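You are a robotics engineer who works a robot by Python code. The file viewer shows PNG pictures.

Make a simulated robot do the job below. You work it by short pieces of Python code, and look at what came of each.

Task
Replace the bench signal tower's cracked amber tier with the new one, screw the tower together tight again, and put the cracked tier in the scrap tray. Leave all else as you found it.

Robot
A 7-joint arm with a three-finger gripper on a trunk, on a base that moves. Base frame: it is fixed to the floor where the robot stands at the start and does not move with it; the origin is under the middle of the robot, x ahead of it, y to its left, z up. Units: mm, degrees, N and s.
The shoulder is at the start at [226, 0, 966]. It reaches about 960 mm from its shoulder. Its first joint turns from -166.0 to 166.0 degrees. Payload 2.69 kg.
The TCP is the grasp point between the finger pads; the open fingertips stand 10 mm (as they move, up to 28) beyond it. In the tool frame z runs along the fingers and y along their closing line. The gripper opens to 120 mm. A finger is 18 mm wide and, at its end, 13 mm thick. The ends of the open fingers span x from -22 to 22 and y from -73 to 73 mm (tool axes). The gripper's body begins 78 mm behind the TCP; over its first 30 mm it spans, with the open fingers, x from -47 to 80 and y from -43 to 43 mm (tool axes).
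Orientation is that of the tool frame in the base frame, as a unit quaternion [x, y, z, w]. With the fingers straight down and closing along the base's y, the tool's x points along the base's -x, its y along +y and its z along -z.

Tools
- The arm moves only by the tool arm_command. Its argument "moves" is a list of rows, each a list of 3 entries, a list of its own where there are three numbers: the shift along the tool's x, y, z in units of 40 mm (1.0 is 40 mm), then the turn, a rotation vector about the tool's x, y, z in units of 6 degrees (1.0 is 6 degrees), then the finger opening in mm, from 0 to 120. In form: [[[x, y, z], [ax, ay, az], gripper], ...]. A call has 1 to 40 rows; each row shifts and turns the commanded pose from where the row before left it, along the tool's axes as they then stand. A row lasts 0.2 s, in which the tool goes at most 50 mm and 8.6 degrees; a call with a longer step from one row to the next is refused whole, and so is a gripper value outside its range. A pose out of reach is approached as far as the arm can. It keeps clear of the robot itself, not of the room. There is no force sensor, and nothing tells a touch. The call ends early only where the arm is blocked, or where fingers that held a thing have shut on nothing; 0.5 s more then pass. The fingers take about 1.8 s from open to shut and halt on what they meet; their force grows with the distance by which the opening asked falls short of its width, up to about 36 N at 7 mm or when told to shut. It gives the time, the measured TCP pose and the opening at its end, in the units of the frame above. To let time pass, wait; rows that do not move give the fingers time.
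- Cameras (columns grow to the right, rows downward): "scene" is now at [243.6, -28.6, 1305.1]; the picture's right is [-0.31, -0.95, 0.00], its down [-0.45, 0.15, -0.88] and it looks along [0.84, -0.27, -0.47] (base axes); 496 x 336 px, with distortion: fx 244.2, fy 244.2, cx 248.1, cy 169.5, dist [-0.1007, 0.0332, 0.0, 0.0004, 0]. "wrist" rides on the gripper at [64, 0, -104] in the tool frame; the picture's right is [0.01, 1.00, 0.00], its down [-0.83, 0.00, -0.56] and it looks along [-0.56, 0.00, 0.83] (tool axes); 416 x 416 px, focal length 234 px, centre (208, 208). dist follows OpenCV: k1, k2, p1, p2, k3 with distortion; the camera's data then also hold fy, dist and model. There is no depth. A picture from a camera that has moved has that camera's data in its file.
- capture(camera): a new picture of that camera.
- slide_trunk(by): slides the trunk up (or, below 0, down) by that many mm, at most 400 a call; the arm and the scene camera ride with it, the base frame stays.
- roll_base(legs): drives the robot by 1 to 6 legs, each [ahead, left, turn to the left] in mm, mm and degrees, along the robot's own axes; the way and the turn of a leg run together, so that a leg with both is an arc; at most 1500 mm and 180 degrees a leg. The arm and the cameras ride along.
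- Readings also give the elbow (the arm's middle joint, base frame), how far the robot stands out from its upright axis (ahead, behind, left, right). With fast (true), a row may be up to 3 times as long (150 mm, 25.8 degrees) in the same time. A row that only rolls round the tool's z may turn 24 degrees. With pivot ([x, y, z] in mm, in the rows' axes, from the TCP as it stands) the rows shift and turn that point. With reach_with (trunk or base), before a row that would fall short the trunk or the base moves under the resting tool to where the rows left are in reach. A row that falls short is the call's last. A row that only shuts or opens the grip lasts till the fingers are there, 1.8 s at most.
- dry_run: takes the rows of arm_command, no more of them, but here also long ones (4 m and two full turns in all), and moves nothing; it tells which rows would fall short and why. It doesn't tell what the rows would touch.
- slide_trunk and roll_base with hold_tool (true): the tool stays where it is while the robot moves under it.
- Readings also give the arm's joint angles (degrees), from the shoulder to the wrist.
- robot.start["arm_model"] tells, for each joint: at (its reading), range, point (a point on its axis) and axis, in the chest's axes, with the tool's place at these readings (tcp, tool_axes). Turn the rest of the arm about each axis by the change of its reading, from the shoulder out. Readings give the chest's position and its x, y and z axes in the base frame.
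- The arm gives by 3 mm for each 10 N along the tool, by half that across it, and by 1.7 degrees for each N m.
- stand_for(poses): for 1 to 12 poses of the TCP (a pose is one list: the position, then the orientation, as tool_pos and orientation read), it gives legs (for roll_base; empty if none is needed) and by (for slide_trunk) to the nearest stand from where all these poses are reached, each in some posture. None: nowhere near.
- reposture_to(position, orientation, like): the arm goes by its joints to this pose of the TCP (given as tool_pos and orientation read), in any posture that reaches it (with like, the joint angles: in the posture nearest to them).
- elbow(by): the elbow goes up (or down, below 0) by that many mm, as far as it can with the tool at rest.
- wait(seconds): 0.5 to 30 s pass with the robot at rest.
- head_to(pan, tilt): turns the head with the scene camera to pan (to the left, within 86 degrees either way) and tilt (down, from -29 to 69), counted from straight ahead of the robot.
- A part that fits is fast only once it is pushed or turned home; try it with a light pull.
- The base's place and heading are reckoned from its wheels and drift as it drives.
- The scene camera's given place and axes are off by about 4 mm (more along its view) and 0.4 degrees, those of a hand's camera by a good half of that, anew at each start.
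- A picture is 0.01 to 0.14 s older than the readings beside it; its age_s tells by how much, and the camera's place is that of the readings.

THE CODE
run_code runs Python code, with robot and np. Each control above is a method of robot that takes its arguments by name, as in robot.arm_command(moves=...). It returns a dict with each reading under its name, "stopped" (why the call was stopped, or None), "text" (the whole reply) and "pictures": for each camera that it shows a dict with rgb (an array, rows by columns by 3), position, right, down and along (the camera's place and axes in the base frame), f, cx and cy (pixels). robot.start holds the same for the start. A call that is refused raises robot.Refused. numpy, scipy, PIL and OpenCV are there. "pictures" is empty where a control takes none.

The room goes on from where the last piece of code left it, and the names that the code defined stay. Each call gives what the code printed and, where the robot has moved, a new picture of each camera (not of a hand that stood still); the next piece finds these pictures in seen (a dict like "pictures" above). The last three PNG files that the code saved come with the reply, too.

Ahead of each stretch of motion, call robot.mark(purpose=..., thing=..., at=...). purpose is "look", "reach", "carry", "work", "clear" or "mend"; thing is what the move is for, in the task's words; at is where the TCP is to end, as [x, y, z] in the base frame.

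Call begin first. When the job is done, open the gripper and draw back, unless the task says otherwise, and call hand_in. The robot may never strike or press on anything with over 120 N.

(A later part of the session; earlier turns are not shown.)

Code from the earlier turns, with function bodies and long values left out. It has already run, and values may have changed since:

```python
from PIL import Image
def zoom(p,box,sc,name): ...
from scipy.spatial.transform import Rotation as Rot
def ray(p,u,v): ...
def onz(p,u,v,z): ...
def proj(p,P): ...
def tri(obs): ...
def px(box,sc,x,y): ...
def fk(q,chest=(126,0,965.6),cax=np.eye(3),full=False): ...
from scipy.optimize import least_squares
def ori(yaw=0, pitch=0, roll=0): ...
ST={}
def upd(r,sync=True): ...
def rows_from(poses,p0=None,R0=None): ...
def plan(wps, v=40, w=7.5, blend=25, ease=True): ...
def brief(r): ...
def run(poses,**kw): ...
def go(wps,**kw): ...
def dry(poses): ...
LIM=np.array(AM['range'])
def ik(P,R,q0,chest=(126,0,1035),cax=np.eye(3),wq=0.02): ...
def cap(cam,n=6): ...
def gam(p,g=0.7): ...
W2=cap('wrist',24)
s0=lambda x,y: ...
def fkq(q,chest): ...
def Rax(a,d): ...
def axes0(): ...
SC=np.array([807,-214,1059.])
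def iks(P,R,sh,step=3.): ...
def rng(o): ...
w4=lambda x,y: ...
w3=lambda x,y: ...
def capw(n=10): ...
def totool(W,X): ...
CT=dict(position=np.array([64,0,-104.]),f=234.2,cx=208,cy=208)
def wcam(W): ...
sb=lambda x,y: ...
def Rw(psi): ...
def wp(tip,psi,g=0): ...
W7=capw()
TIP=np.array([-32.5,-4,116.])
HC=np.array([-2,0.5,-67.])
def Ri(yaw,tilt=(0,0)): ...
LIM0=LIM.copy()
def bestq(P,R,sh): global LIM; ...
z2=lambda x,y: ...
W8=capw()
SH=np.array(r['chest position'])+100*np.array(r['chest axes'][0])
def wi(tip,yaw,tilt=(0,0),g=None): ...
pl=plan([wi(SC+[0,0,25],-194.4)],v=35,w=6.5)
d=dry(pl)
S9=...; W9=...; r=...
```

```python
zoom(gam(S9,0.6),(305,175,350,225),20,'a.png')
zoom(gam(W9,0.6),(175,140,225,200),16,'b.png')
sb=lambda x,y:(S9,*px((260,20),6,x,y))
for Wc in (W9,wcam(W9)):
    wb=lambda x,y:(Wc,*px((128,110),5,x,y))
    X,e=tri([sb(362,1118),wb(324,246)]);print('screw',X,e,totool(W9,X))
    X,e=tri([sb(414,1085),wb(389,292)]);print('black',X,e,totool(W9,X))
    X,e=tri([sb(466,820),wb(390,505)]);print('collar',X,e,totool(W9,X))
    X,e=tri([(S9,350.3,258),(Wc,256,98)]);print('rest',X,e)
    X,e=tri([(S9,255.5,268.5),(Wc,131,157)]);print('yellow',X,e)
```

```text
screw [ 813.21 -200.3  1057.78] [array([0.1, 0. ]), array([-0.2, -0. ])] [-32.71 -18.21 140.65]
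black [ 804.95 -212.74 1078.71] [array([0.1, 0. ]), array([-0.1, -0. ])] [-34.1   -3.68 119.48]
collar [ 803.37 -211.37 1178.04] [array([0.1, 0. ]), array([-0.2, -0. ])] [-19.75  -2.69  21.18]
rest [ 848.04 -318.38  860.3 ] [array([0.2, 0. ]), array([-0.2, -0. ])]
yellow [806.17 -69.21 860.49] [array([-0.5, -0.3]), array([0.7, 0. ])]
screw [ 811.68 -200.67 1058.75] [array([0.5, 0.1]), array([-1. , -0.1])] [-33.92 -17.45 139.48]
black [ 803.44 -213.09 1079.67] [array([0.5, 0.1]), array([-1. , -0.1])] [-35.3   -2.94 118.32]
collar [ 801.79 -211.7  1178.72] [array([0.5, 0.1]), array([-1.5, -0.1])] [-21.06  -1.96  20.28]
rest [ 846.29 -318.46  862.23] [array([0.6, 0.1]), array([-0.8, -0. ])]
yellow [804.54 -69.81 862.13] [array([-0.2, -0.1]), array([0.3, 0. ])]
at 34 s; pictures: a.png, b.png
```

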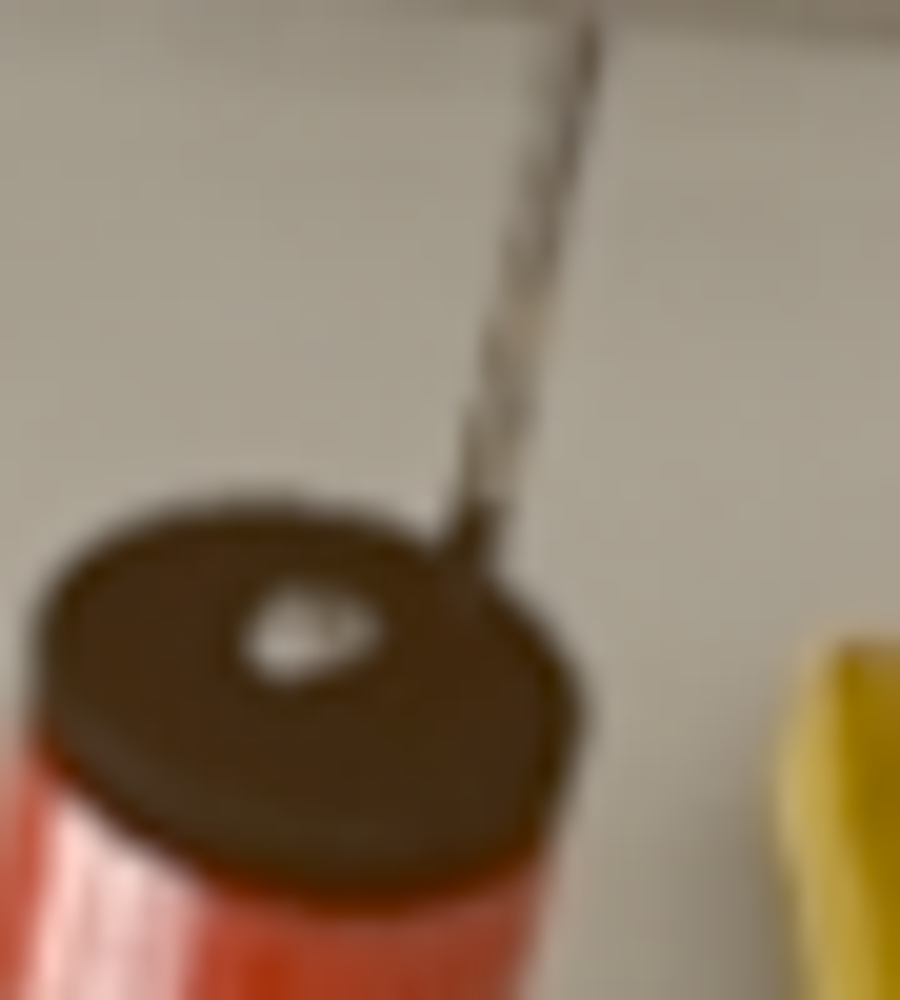

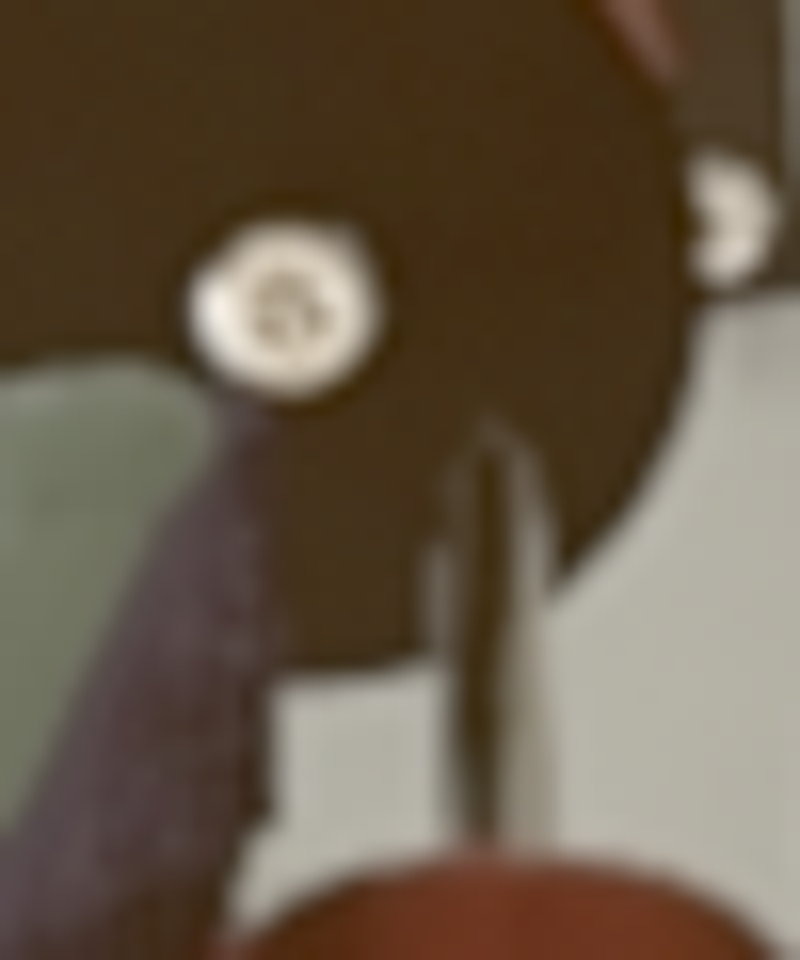

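```python
sb=lambda x,y:(S9,*px((305,175),20,x,y))
Wc=wcam(W9);wb=lambda x,y:(Wc,*px((175,140),16,x,y))
X,e=tri([sb(457,612),(Wc,205.2,165.8)]);print('tip',X,e,totool(W9,X))
Xs,e=tri([sb(315,622),wb(286,311)]);print('screw',Xs,e,totool(W9,Xs))
sb6=lambda x,y:(S9,*px((260,20),6,x,y))
# the hanging hole: far mouth by the scene camera, near mouth by the wrist camera
o,d=ray(S9,*sb6(516,570)[1:]);o=totool(W9,o);d=W9['tR'].T@d
for xx in (-18,-22,-26): print(o+d*(xx-o[0])/d[0])
o,d=ray(CT,*px((128,110),5,415,893))
for xx in (12,8,4): print(o+d*(xx-o[0])/d[0])
def shaft_cols(p,rows,c0,c1):
    a=p['avg'].mean(2);return [np.round(a[r_,c0:c1]).astype(int) for r_ in rows]
for r_,l in zip(range(160,196,2),shaft_cols(W7,range(160,196,2),198,214)): print(r_,l)
```

```text
tip [ 802.92 -212.68 1068.18] [array([0.6, 0.1]), array([-1.1, -0.1])] [-37.77  -3.42 129.55]
screw [ 811.61 -200.97 1059.67] [array([0.4, 0.1]), array([-0.7, -0. ])] [-33.77 -17.12 138.58]
[-18.    -1.73 -59.38]
[-22.    -2.05 -61.28]
[-26.    -2.36 -63.17]
[ 12.     0.95 -64.35]
[  8.     1.02 -61.3 ]
[  4.     1.1  -58.25]
160 [106 106 106 106 107 107 107 106 106 107 106 106 106 106 106 106]
162 [106 105 105 106 106 107 107 107 106 107 106 106 106 106 105 106]
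164 [105 106 106 106 106 107 107 106 107 107 107 106 106 106 106 106]
166 [105 106 106 106 108 107 100  89 102 109 109 106 106 105 106 105]
168 [104 104 105 102  90  75  80  85  85  80  87 103 105 103 104 102]
170 [101 101 101  99  87  77  88  93  92  91  91 100 102 101 100  99]
172 [98 98 96 94 83 71 84 89 90 90 91 95 95 93 93 92]
174 [95 95 94 92 84 74 83 87 86 87 88 88 87 85 85 84]
176 [88 87 87 86 79 74 84 88 87 88 87 81 76 74 73 73]
178 [77 77 77 73 65 74 85 88 89 90 87 75 64 62 62 64]
180 [66 66 66 62 60 76 87 90 92 93 89 73 56 52 55 56]
182 [60 61 62 60 59 78 88 89 90 90 88 80 79 82 84 83]
184 [82 82 84 80 67 78 86 87 87 86 84 83 86 87 88 87]
186 [85 86 87 83 68 79 89 92 92 91 88 85 89 90 90 90]
188 [91 91 92 88 71 80 90 93 93 93 89 87 94 95 95 95]
190 [95 94 95 91 74 81 91 93 94 94 91 88 94 96 96 97]
192 [95 94 93 91 80 82 89 90 92 91 87 85 91 95 96 97]
194 [55 54 51 48 49 50 50 52 55 54 51 49 48 49 54 59]
at 34 s; pictures: none, as the robot has not moved
```

```python
TIPPX=np.array([205.2,165.8])
o,d=ray(CT,*TIPPX);TIP=o+d*(127.5-o[2])/d[2];HC=np.array([-6.5,0,-61.3]);print(TIP)
SC=onz(wcam(W9),*px((175,140),16,286,311),1059.5);print(SC)
tipc=lambda:ST['p']+ST['R']@TIP
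tipm=lambda:ST['mp']+ST['mR']@TIP
print(tipc(),tipm())
BIAS=tipm()-tipc()
def look(n=8,wbox=(180,140,230,190),sbox=(298,180,342,224)):
    W=capw(n);S=cap('scene',n)
    a=Image.fromarray(gam(W,0.6)).crop(wbox).resize((700,700),Image.BICUBIC)
    b=Image.fromarray(gam(S,0.6)).crop(sbox).resize((700,700),Image.BICUBIC)
    im=Image.new('RGB',(1400,700));im.paste(a,(0,0));im.paste(b,(700,0));im.save('a.png')
    LOG.append((W,S));print('tip meas',tipm(),'cmd',tipc());return W,S
LOG=[]
robot.mark(purpose="work",thing="set the screwdriver into the tower's screw",at=list(map(float,np.round(wi(SC,-194.4)[0]))))
r=go([wi(SC-BIAS+[0,0,3.5],-194.4)],v=8)
W,S=look()
```

```text
[-36.95  -2.25 127.5 ]
[ 811.32 -201.71 1059.5 ]
[ 804.07 -215.35 1071.97] [ 803.09 -213.89 1070.36]
t 34.8 pos [826.8, -207.4, 1195.4] q [0.989, -0.128, 0.079, 0.018] grip 28.9 J [68.6, 119.9, -57.4, 86.7, -65.5, 114.1, 47.0] elbow [527.5, -349.6, 1233.6] trunk [-613.0, 0.0] stopped None
  err [-1.   0.5 -1. ] [-0.22 -0.03 -0.36]
tip meas [ 811.41 -203.09 1063.6 ] cmd [ 812.3  -203.17 1064.61]
at 35 s; pictures: scene, wrist, a.png
```

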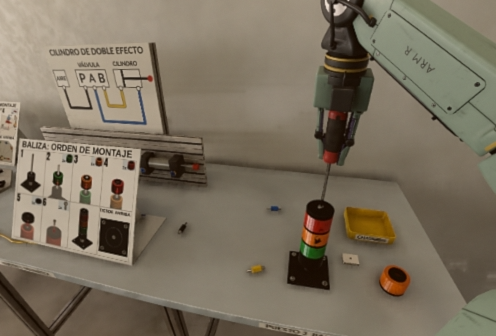

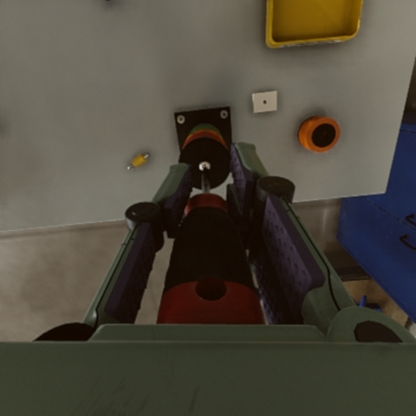

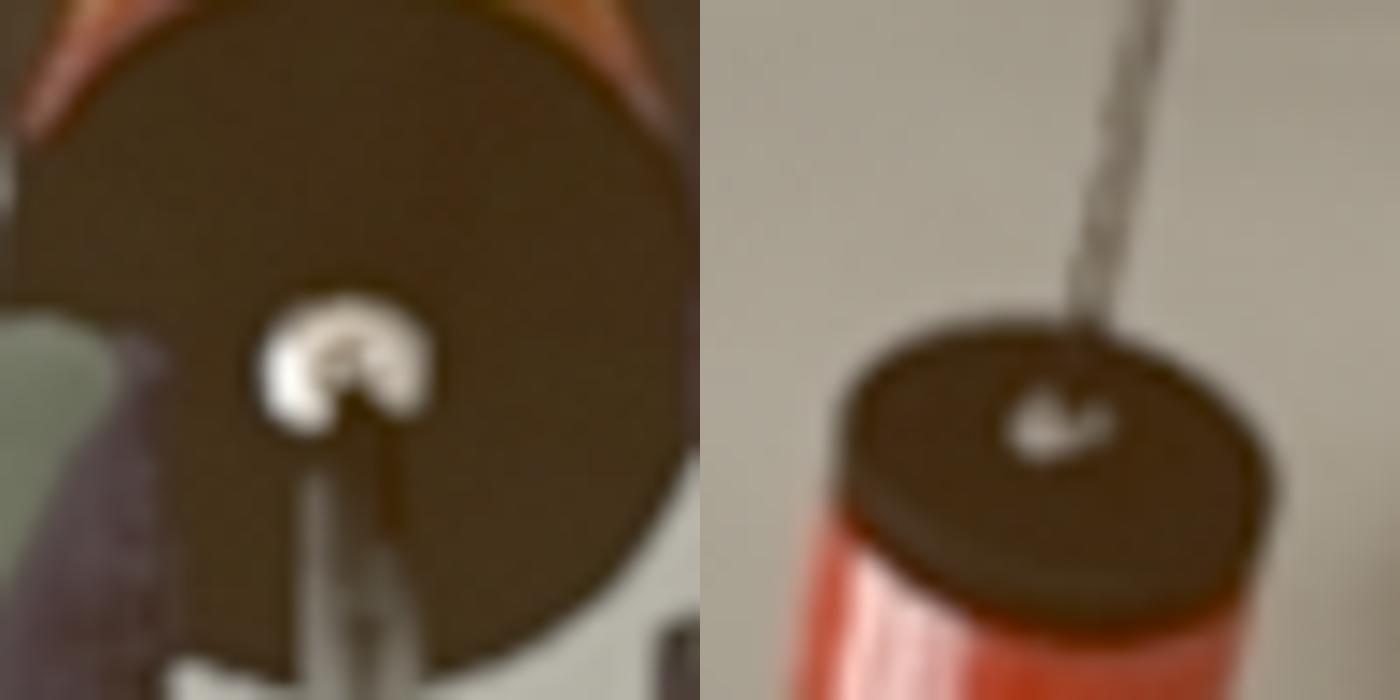

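```python
from scipy.ndimage import map_coordinates
def screw_px(W,g=None,R0=5.6,a0=-20,a1=200):
    a=W['avg'].mean(2);c=np.array(TIPPX if g is None else g,float)
    for it in range(4):
        pts=[]
        for th in np.radians(np.arange(a0,a1+1,10)):
            rr=np.arange(3.2,9,0.05);u=c[0]+rr*np.cos(th);v=c[1]-rr*np.sin(th)
            pr=map_coordinates(a,[v,u],order=3);i=pr.argmax();h=(pr[i]+pr[-10:].mean())/2
            j=i+np.argmax(pr[i:]<h)
            if pr[i]-pr[-10:].mean()>15: pts.append((u[j],v[j]))
        pts=np.array(pts)
        o=least_squares(lambda x:np.r_[np.hypot(*(pts-x[:2]).T)-x[2],1.0*(x[2]-R0)],[*c,R0],loss='soft_l1',f_scale=.3);c=o.x[:2]
    return o.x
print(screw_px(W9,(192.4,159)),screw_px(W9,(192.4,159),a0=0,a1=350))
sp=screw_px(W);print(sp)
SCm=onz(wcam(W),*sp[:2],1059.5);print(SCm,SCm-tipm())
tgt=tipc()+(SCm-tipm())*[1,1,0];tgt[2]=1059.5+1.2-5
r=go([wi([tgt[0],tgt[1],1062.5],-194.4),wi(tgt,-194.4)],v=3,blend=0.5)
W,S=look();print(screw_px(W))
```

```text
[192.25 159.24   5.23] [192.34 158.85   4.96]
[204.18 166.62   5.38]
[ 809.8  -201.55 1059.5 ] [-1.61  1.54 -4.1 ]
t 35.8 pos [825.0, -205.0, 1193.7] q [0.988, -0.127, 0.087, 0.02] grip 28.9 J [69.3, 119.6, -57.0, 88.4, -65.9, 113.3, 47.7] elbow [526.5, -351.6, 1230.8] trunk [-613.0, 0.0] stopped None
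  err [-1.2  1.3  6.2] [-0.57 -0.92 -0.27]
tip meas [ 811.64 -201.54 1061.65] cmd [ 810.69 -201.62 1055.7 ]
[204.86 166.82   5.49]
at 36 s; pictures: scene, wrist, a.png
```

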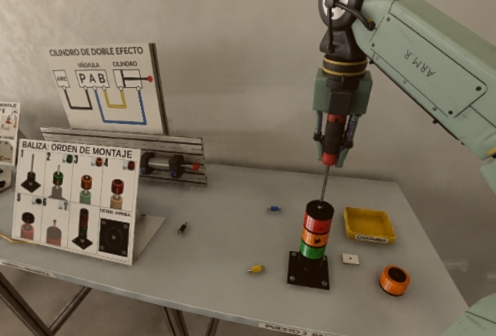

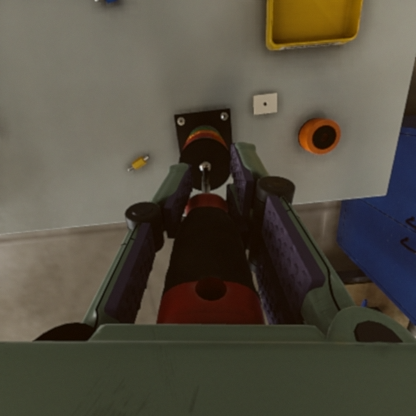

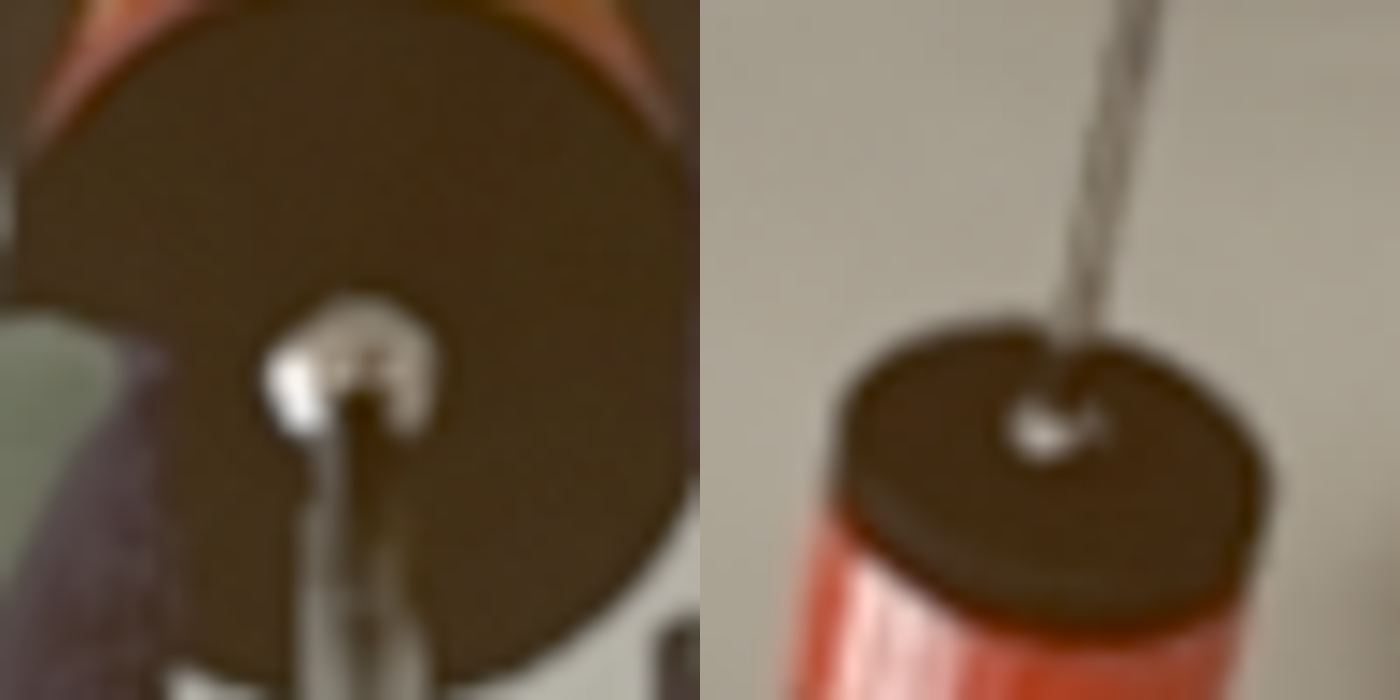

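```python
TC=np.array([811.3,-201.5,1058.0])
def arc(tip,y0,y1,step=8.0,tip1=None,tiltf=None,ease=True):
    n=int(np.ceil(abs(y1-y0)/step))+(1 if ease else 0);wt=np.ones(n)
    if ease and n>=3: wt[0]=wt[-1]=.5
    us=np.cumsum(wt)/wt.sum();tip=np.array(tip,float);tip1=tip if tip1 is None else np.array(tip1,float)
    return [wi(tip+(tip1-tip)*u,y0+(y1-y0)*u,tiltf(y0+(y1-y0)*u) if tiltf else (0,0)) for u in us]
robot.mark(purpose="work",thing="unscrew the tower's centre screw",at=list(map(float,np.round(wi(TC,-60)[0]))))
r=run(arc(tipc(),-194.4,-150,step=6,tip1=TC))
W,S=look();print(screw_px(W))
zoom(gam(W,0.6),(128,110,288,330),4,'b.png')
```

```text
t 37.9 pos [826.0, -193.7, 1190.6] q [0.963, 0.256, 0.083, -0.011] grip 28.9 J [66.8, 114.9, -53.3, 86.6, -64.5, 115.1, 6.2] elbow [543.6, -358.5, 1203.8] trunk [-613.0, 0.0] stopped None
  err [0.3 0.3 0.8] [-0.29 -0.59 -0.27]
tip meas [ 812.95 -201.78 1058.72] cmd [ 811.3 -201.5 1058. ]
[204.57 167.1    5.45]
at 38 s; pictures: scene, wrist, a.png, b.png
```

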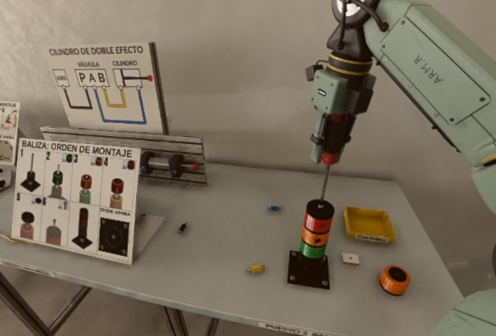

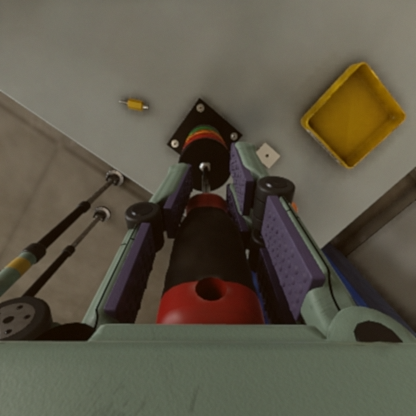

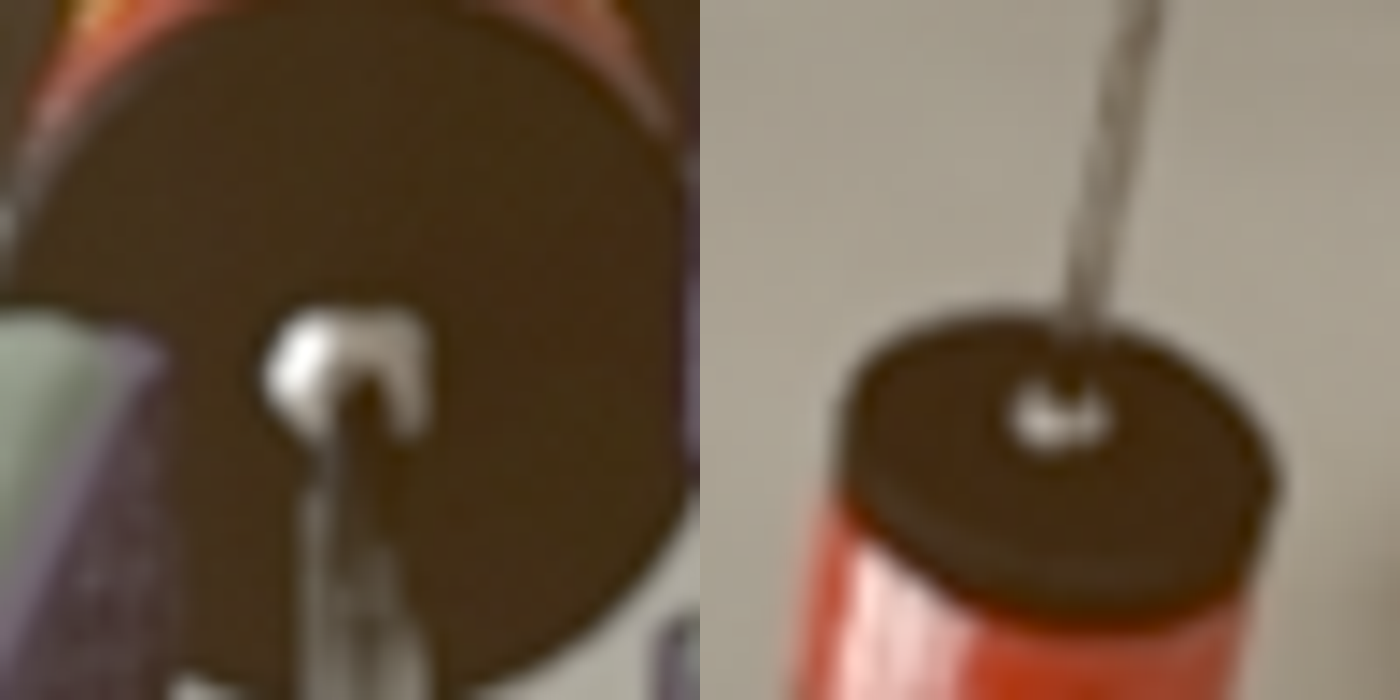

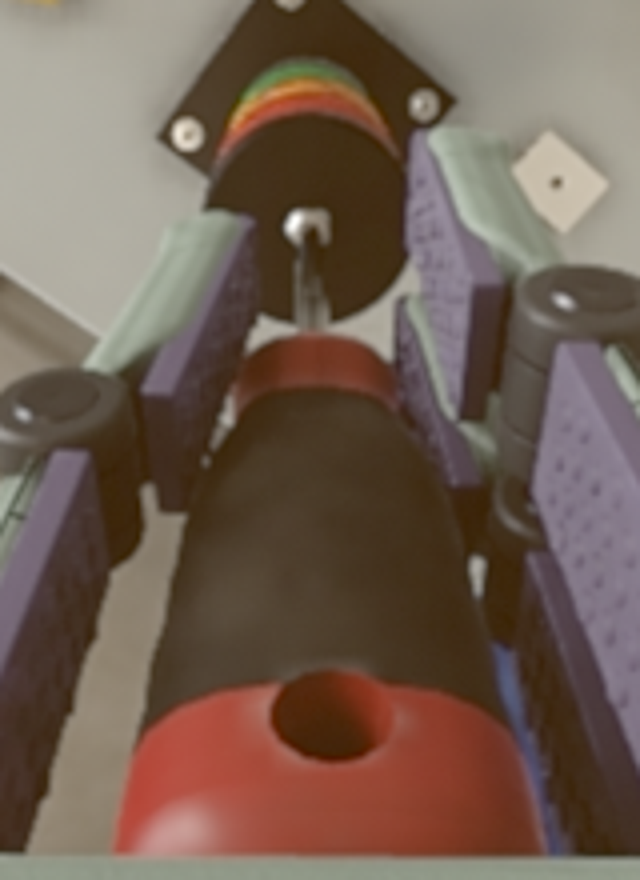

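```python
def tiltf(yaw,extra=0):
    t=max(0,116.3+extra-10*np.cos(np.radians(yaw+142))-113.5)
    return (t*np.sin(np.radians(28)),-t*np.cos(np.radians(28)))
TC=np.array([811.5,-201.5,1056.3])
pl=[wi(TC,-150)]+arc(TC,-150,-52,step=8,tiltf=tiltf)
d=dry(pl)
if 'every row' in d['text']:
    r=run(pl)
    W,S=look();print(screw_px(W))
    zoom(gam(W,0.6),(128,110,288,330),4,'b.png')
```

```text
would fall short: row 14, 15 (row 14: the arm would meet the robot's body; short by 2.0 mm and 3.0 degrees; no clear posture reaches the last pose from here; it does with the base -71.0 mm ahead and -71.0 to the left; it does with the tool turned by [15.0, -2.0, -1.0] degrees about the base axes; with reach_with the robot looks for a place from which the rows are in reach)
at 38 s; pictures: scene, wrist
```

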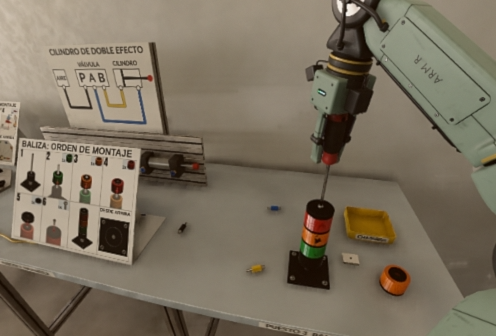

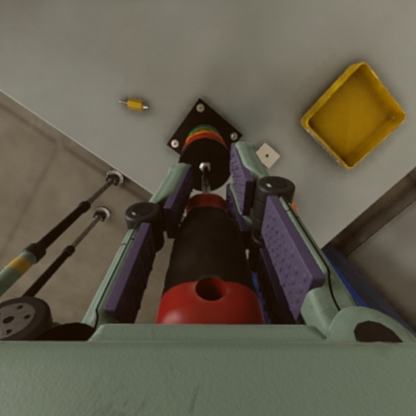

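```python
for ex in (1,2,3,4):
    tf=lambda y:tiltf(y,ex)
    for y1 in (-52,-232):
        pl=[wi(TC+[0,0,3],-150,tf(-150))]+arc(TC+[0,0,3],-150,y1,step=8,tiltf=tf)+[wi(TC+[0,0,11],y1,tf(y1))]
        print(ex,y1,len(pl),robot.dry_run(moves=rows_from(pl))['text'][:150])
```

```text
1 -52 16 would fall short: row 15, 16 (row 15: the arm would meet the robot's body; short by 3.0 mm and 4.0 degrees; no clear posture reaches the last pose fro
1 -232 14 would fall short: row 14 (row 14: the arm would meet the robot's body; short by 9.0 mm and 0.0 degrees; another posture of the arm reaches the last po
2 -52 16 would fall short: row 16 (row 16: the arm would meet the robot's body; short by 8.0 mm and 0.0 degrees; no clear posture reaches the last pose from he
2 -232 14 would fall short: row 14 (row 14: the arm would meet the robot's body; short by 5.0 mm and 0.0 degrees; another posture of the arm reaches the last po
3 -52 16 would fall short: row 16 (row 16: the arm would meet the robot's body; short by 3.0 mm and 0.0 degrees; no clear posture reaches the last pose from he
3 -232 14 every row is in reach
4 -52 16 every row is in reach
4 -232 14 every row is in reach
at 38 s; pictures: scene, wrist
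```

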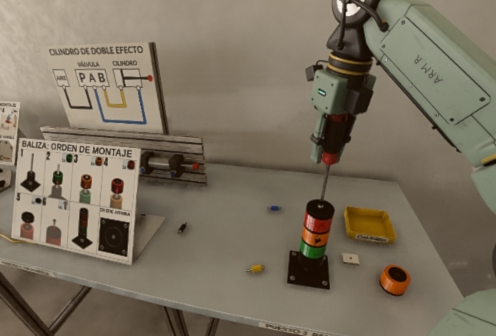

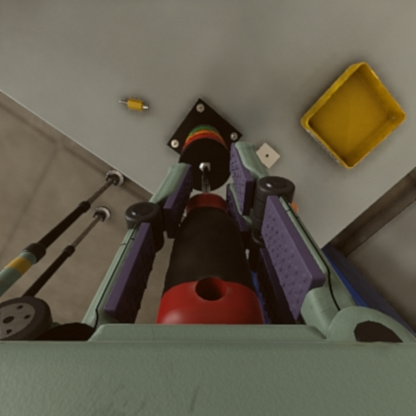

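```python
EX=3.0;Y0,Y1=-236,-56
tf=lambda y:tiltf(y,EX)
pl=[wi(TC,-150)]+arc(TC,-150,Y1,step=8,tiltf=tf)
r=run(pl)
W,S=look();print(screw_px(W))
zoom(gam(W,0.6),(128,110,288,330),4,'b.png')
```

```text
t 41.0 pos [793.2, -191.1, 1191.1] q [0.466, 0.88, 0.085, -0.036] grip 28.9 J [71.5, 117.7, -56.9, 85.2, -50.8, 114.8, -88.9] elbow [516.1, -363.8, 1220.9] trunk [-613.0, 0.0] stopped None
  err [0.5 2.1 3.6] [ 0.2  -0.97 -0.3 ]
tip meas [ 814.17 -199.07 1060.24] cmd [ 811.5 -201.5 1056.3]
[204.9  166.39   5.22]
at 41 s; pictures: scene, wrist, a.png, b.png
```

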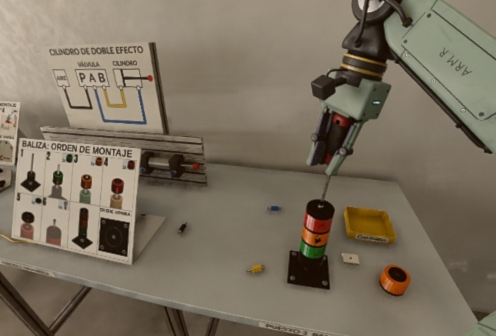

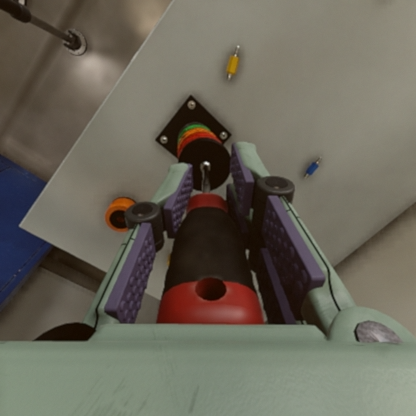

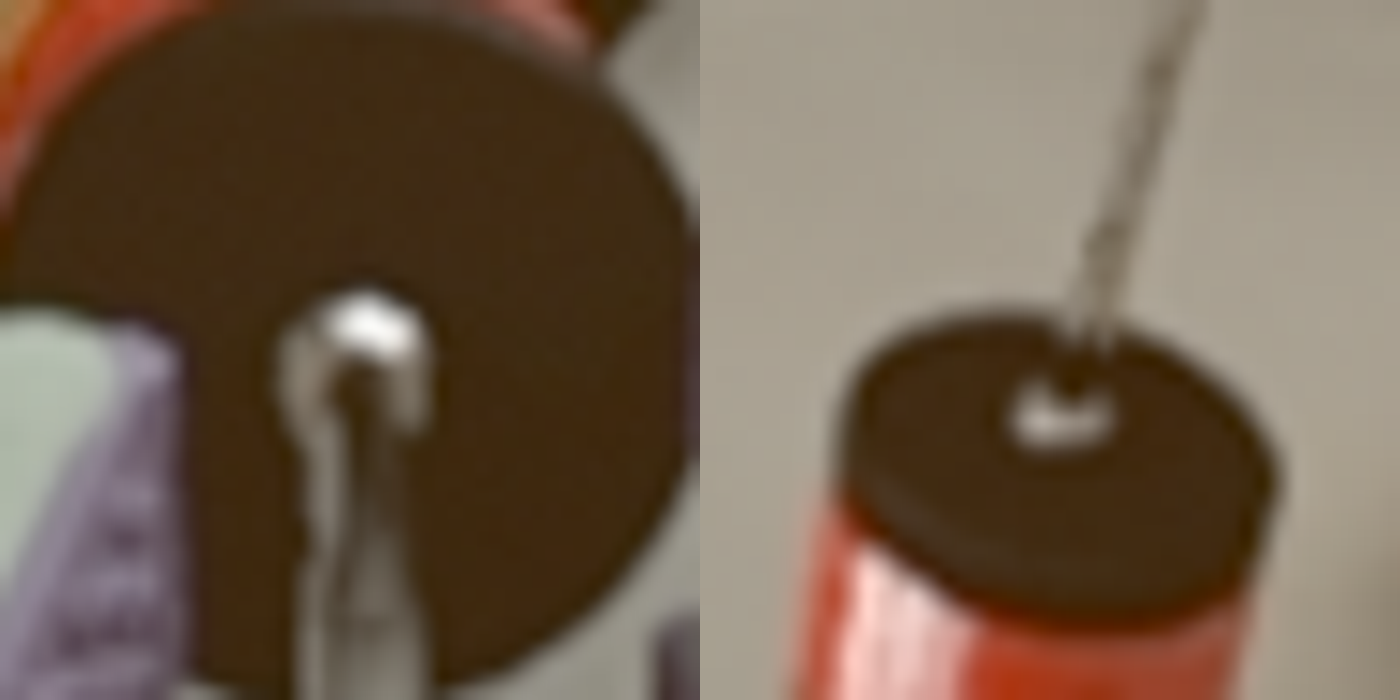

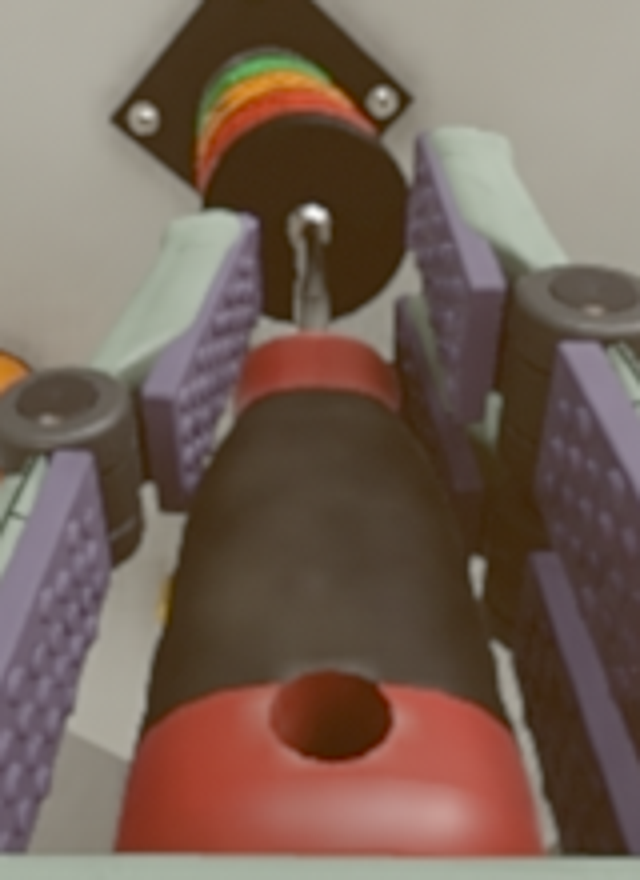

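```python
TIP=TIP+[0.34,-1.86,0];HC=HC+[0,-0.6,0]
SC=np.array([812.4,-199.9,1060])
TC=np.array([812.6,-200.4,1056.5]);UP=np.array([0,0,10.])
pl=[wi(TC+UP*.5,Y1,tf(Y1)),wi(TC+UP,Y1,tf(Y1))]+arc(TC+UP,Y1,Y0,step=8.3,tiltf=tf)
d=dry(pl)
if 'every row' in d['text']:
    r=run(pl)
    W,S=look();print(screw_px(W))
```

```text
would fall short: row 25 (row 25: the arm would meet the robot's body; short by 2.0 mm and 4.0 degrees; another posture of the arm reaches the last pose; with reach_with the robot looks for a place from which the rows are in reach)
at 41 s; pictures: scene, wrist
```

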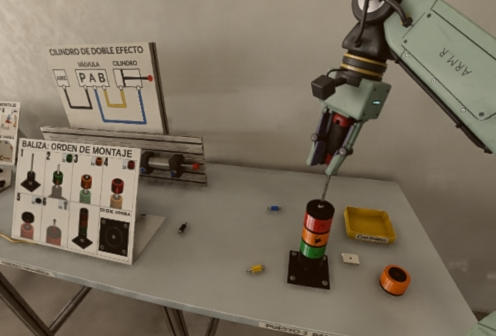

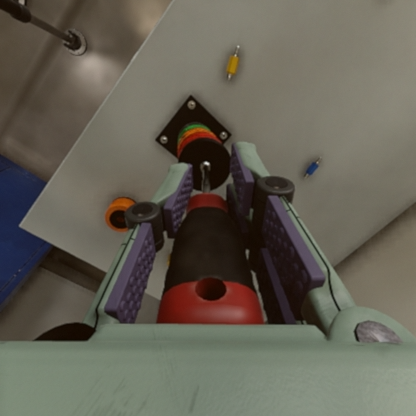

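```python
EX=3.9
pl=[wi(TC+UP*.5,Y1,tf(Y1)),wi(TC+UP,Y1,tf(Y1))]+arc(TC+UP,Y1,Y0,step=8.3,tiltf=tf)
d=dry(pl)
if 'every row' in d['text']:
    r=run(pl)
    W,S=look();print(screw_px(W))
```

```text
every row is in reach
t 46.5 pos [804.1, -223.4, 1197.2] q [0.877, -0.47, 0.102, -0.007] grip 28.9 J [73.1, 118.4, -53.4, 91.3, -66.8, 114.9, 89.0] elbow [506.4, -362.9, 1222.1] trunk [-613.0, 0.0] stopped None
  err [-1.1 -0.8  0.1] [-0.18 -0.    0.2 ]
tip meas [ 811.44 -201.54 1066.5 ] cmd [ 812.6 -200.4 1066.5]
[203.07 164.64   5.03]
at 46 s; pictures: scene, wrist, a.png
```

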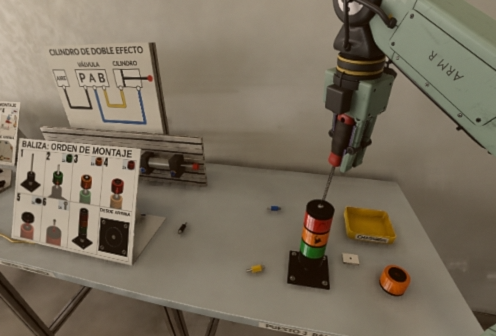

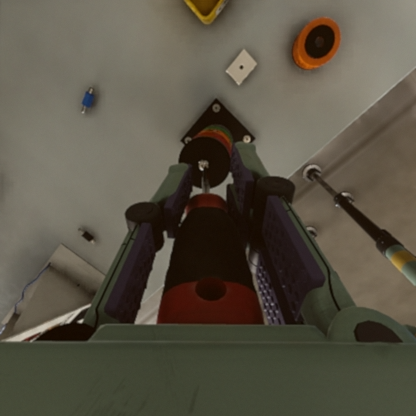

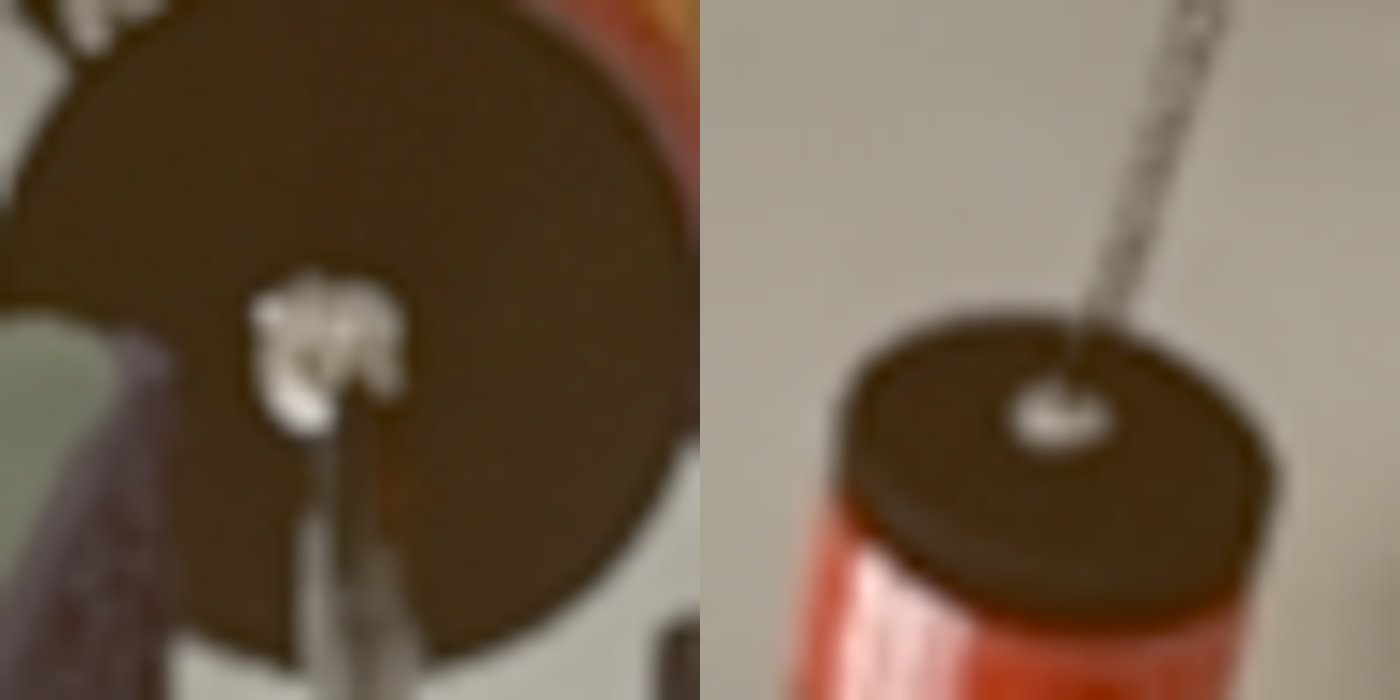

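```python
SEATPX=np.array([204.8,166.8])
_,d0=ray(CT,*SEATPX);d1=TIP-CT['position'];d1/=np.linalg.norm(d1)
A=Rot.align_vectors([d1],[d0])[0];print(np.degrees(A.as_rotvec()))
CT0=dict(CT)
for k in ('right','down','along'): CT[k]=A.apply(CT[k])
def offs(W,z):
    sp=screw_px(W,g=proj(wcam(W),[SC[0],SC[1],z])[0],R0=5.3);X=onz(wcam(W),*sp[:2],z);return X,sp
X,sp=offs(W,1060);print(X,X-tipm())
ZS=1060.0
def stroke(W,push=3.5):
    X,sp=offs(W,ZS);c=((X+SC)/2-tipm())*[1,1,0]
    assert np.linalg.norm(c)<4,c
    t0=tipc()+c;a=t0.copy();a[2]=ZS+3.5;b=t0.copy();b[2]=ZS-push
    e=np.array([TC[0],TC[1],ZS-push])
    pl=[wi(a,Y0,tf(Y0)),wi((a+b)/2,Y0,tf(Y0)),wi(b,Y0,tf(Y0))]+arc(b,Y0,Y1,step=8.3,tiltf=tf,tip1=e)
    r=run(pl);W,S=look();print('px',screw_px(W),'corr',c);return r,W,S
r,W,S=stroke(W)
```

```text
[0.3  0.31 0.13]
[ 814.11 -200.64 1060.  ] [ 2.67  0.9  -6.5 ]
t 52.4 pos [791.7, -193.3, 1190.7] q [0.465, 0.88, 0.088, -0.032] grip 28.9 J [71.0, 116.5, -55.5, 85.8, -52.1, 115.5, -87.9] elbow [519.8, -367.4, 1213.5] trunk [-613.0, 0.0] stopped None
  err [-1.2 -0.7  3.2] [-0.26 -0.38 -0.22]
tip meas [ 812.26 -201.79 1059.86] cmd [ 812.6 -200.4 1056.5]
px [205.02 166.83   5.29] corr [ 1.82  1.27 -0.  ]
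at 52 s; pictures: scene, wrist, a.png
```

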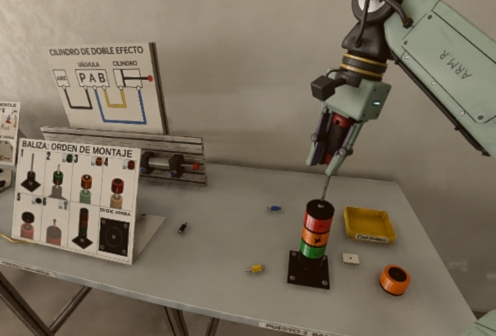

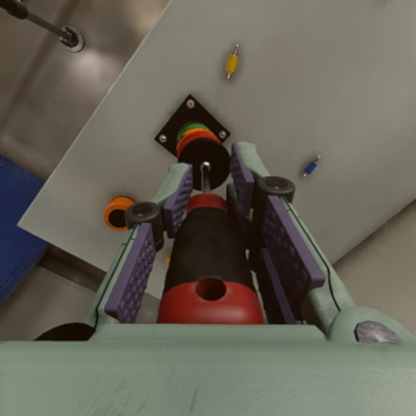

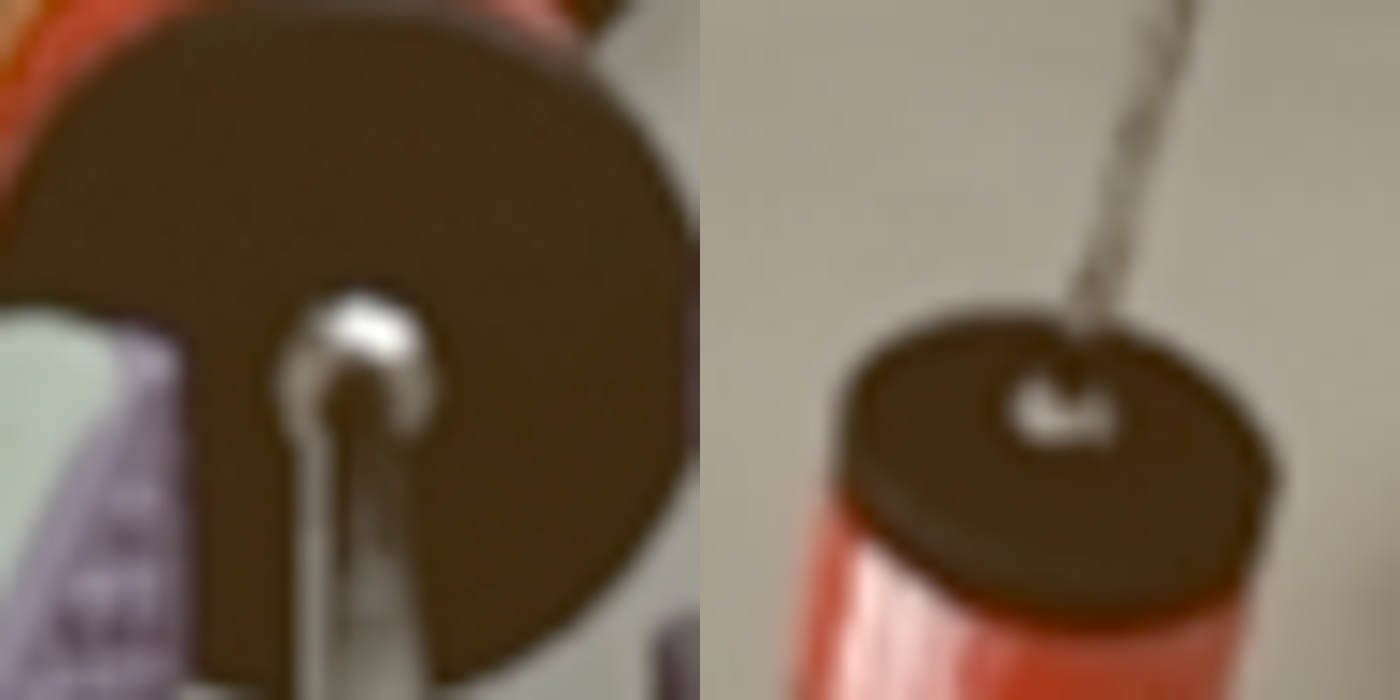

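```python
def head_h(S):
    a=S['avg'];g=a[...,1];rr=a[...,0]
    col=rr[210:226,314:321].mean(1);lo=col[:6].min();hi=col[-4:].mean();i=np.argmax(col>(lo+hi)/2)
    edge=210+i-1+((lo+hi)/2-col[i-1])/(col[i]-col[i-1])
    c=g[201:214,317:323].mean(1);bg=c[-3:].mean();pk=c[2:].max();j=len(c)-1-np.argmax(c[::-1]>(bg+pk)/2)
    low=201+j+(c[j]-(bg+pk)/2)/(c[j]-c[j+1])
    return round(edge-low,2),round(edge,2)
print([head_h(S_) for _,S_ in LOG],head_h(S9))
def back(lift=6.5):
    t=tipc();u=np.array([TC[0]+1.2,TC[1]+0.8,ZS+lift]);m=t.copy();m[2]=ZS+1.5;m2=t.copy();m2[2]=u[2]
    pl=[wi(m,Y1,tf(Y1)),wi(m2,Y1,tf(Y1))]+arc(m2,Y1,Y0,step=8.3,tiltf=tf,tip1=u)
    d=robot.dry_run(moves=rows_from(pl))
    assert 'every row' in d['text'],d['text']
    r=run(pl);W,S=look();print('px',screw_px(W),'head',head_h(S));return r,W,S
def strip(idx,name='b.png'):
    im=Image.new('RGB',(300*len(idx),600))
    for k,i in enumerate(idx):
        W,S=LOG[i]
        im.paste(Image.fromarray(gam(S,0.6)).crop((305,192,335,222)).resize((300,300),Image.BICUBIC),(300*k,0))
        im.paste(Image.fromarray(gam(W,0.6)).crop((190,151,220,181)).resize((300,300),Image.BICUBIC),(300*k,300))
    im.save(name)
for i in range(2):
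    r,W,S=back()
    r,W,S=stroke(W);print(head_h(S))
strip([4,6,8,9])
```

```text
[(np.float64(11.55), np.float64(219.36)), (np.float64(11.75), np.float64(219.53)), (np.float64(11.54), np.float64(218.71)), (np.float64(11.57), np.float64(218.69)), (np.float64(11.76), np.float64(218.91)), (np.float64(11.85), np.float64(218.71))] (np.float64(11.56), np.float64(219.39))
t 57.8 pos [806.7, -222.7, 1197.5] q [0.876, -0.473, 0.1, -0.006] grip 28.9 J [72.5, 118.2, -53.5, 91.0, -67.1, 115.3, 89.3] elbow [510.8, -363.9, 1223.8] trunk [-613.0, 0.0] stopped None
  err [ 0.3 -0.9  0.4] [-0.14  0.24 -0.17]
tip meas [ 813.62 -200.79 1066.79] cmd [ 813.8 -199.6 1066.5]
px [204.24 165.26   5.11] head (np.float64(11.94), np.float64(219.07))
t 63.3 pos [791.1, -192.7, 1192.0] q [0.466, 0.88, 0.089, -0.031] grip 28.9 J [71.3, 116.3, -55.4, 86.2, -52.1, 115.2, -87.6] elbow [517.4, -366.3, 1212.7] trunk [-613.0, 0.0] stopped None
  err [-1.8 -0.1  4.5] [-0.22 -0.52 -0.34]
tip meas [ 811.97 -201.13 1061.21] cmd [ 812.6 -200.4 1056.5]
px [205.13 166.9    5.25] corr [-0.    0.83 -0.  ]
(np.float64(11.93), np.float64(219.26))
t 68.7 pos [805.3, -221.8, 1194.3] q [0.876, -0.471, 0.103, -0.009] grip 28.9 J [72.9, 117.9, -53.4, 92.0, -67.2, 114.7, 89.5] elbow [508.8, -363.5, 1222.8] trunk [-613.0, 0.0] stopped None
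  err [-1.1  0.  -2.8] [-0.02 -0.22  0.07]
tip meas [ 813.19 -199.59 1063.69] cmd [ 813.8 -199.6 1066.5]
px [204.63 165.56   5.03] head (np.float64(11.9), np.float64(219.36))
t 74.4 pos [793.4, -191.4, 1191.5] q [0.466, 0.88, 0.084, -0.029] grip 28.9 J [70.8, 116.4, -55.4, 85.8, -52.3, 115.7, -87.6] elbow [523.5, -364.1, 1211.8] trunk [-613.0, 0.0] stopped None
  err [0.5 1.2 4. ] [-0.83 -0.46 -0.34]
tip meas [ 814.12 -201.22 1060.78] cmd [ 812.6 -200.4 1056.5]
px [204.99 166.97   5.22] corr [ 0.01 -0.16 -0.  ]
(np.float64(11.92), np.float64(218.87))
at 74 s; pictures: scene, wrist, a.png, b.png
```

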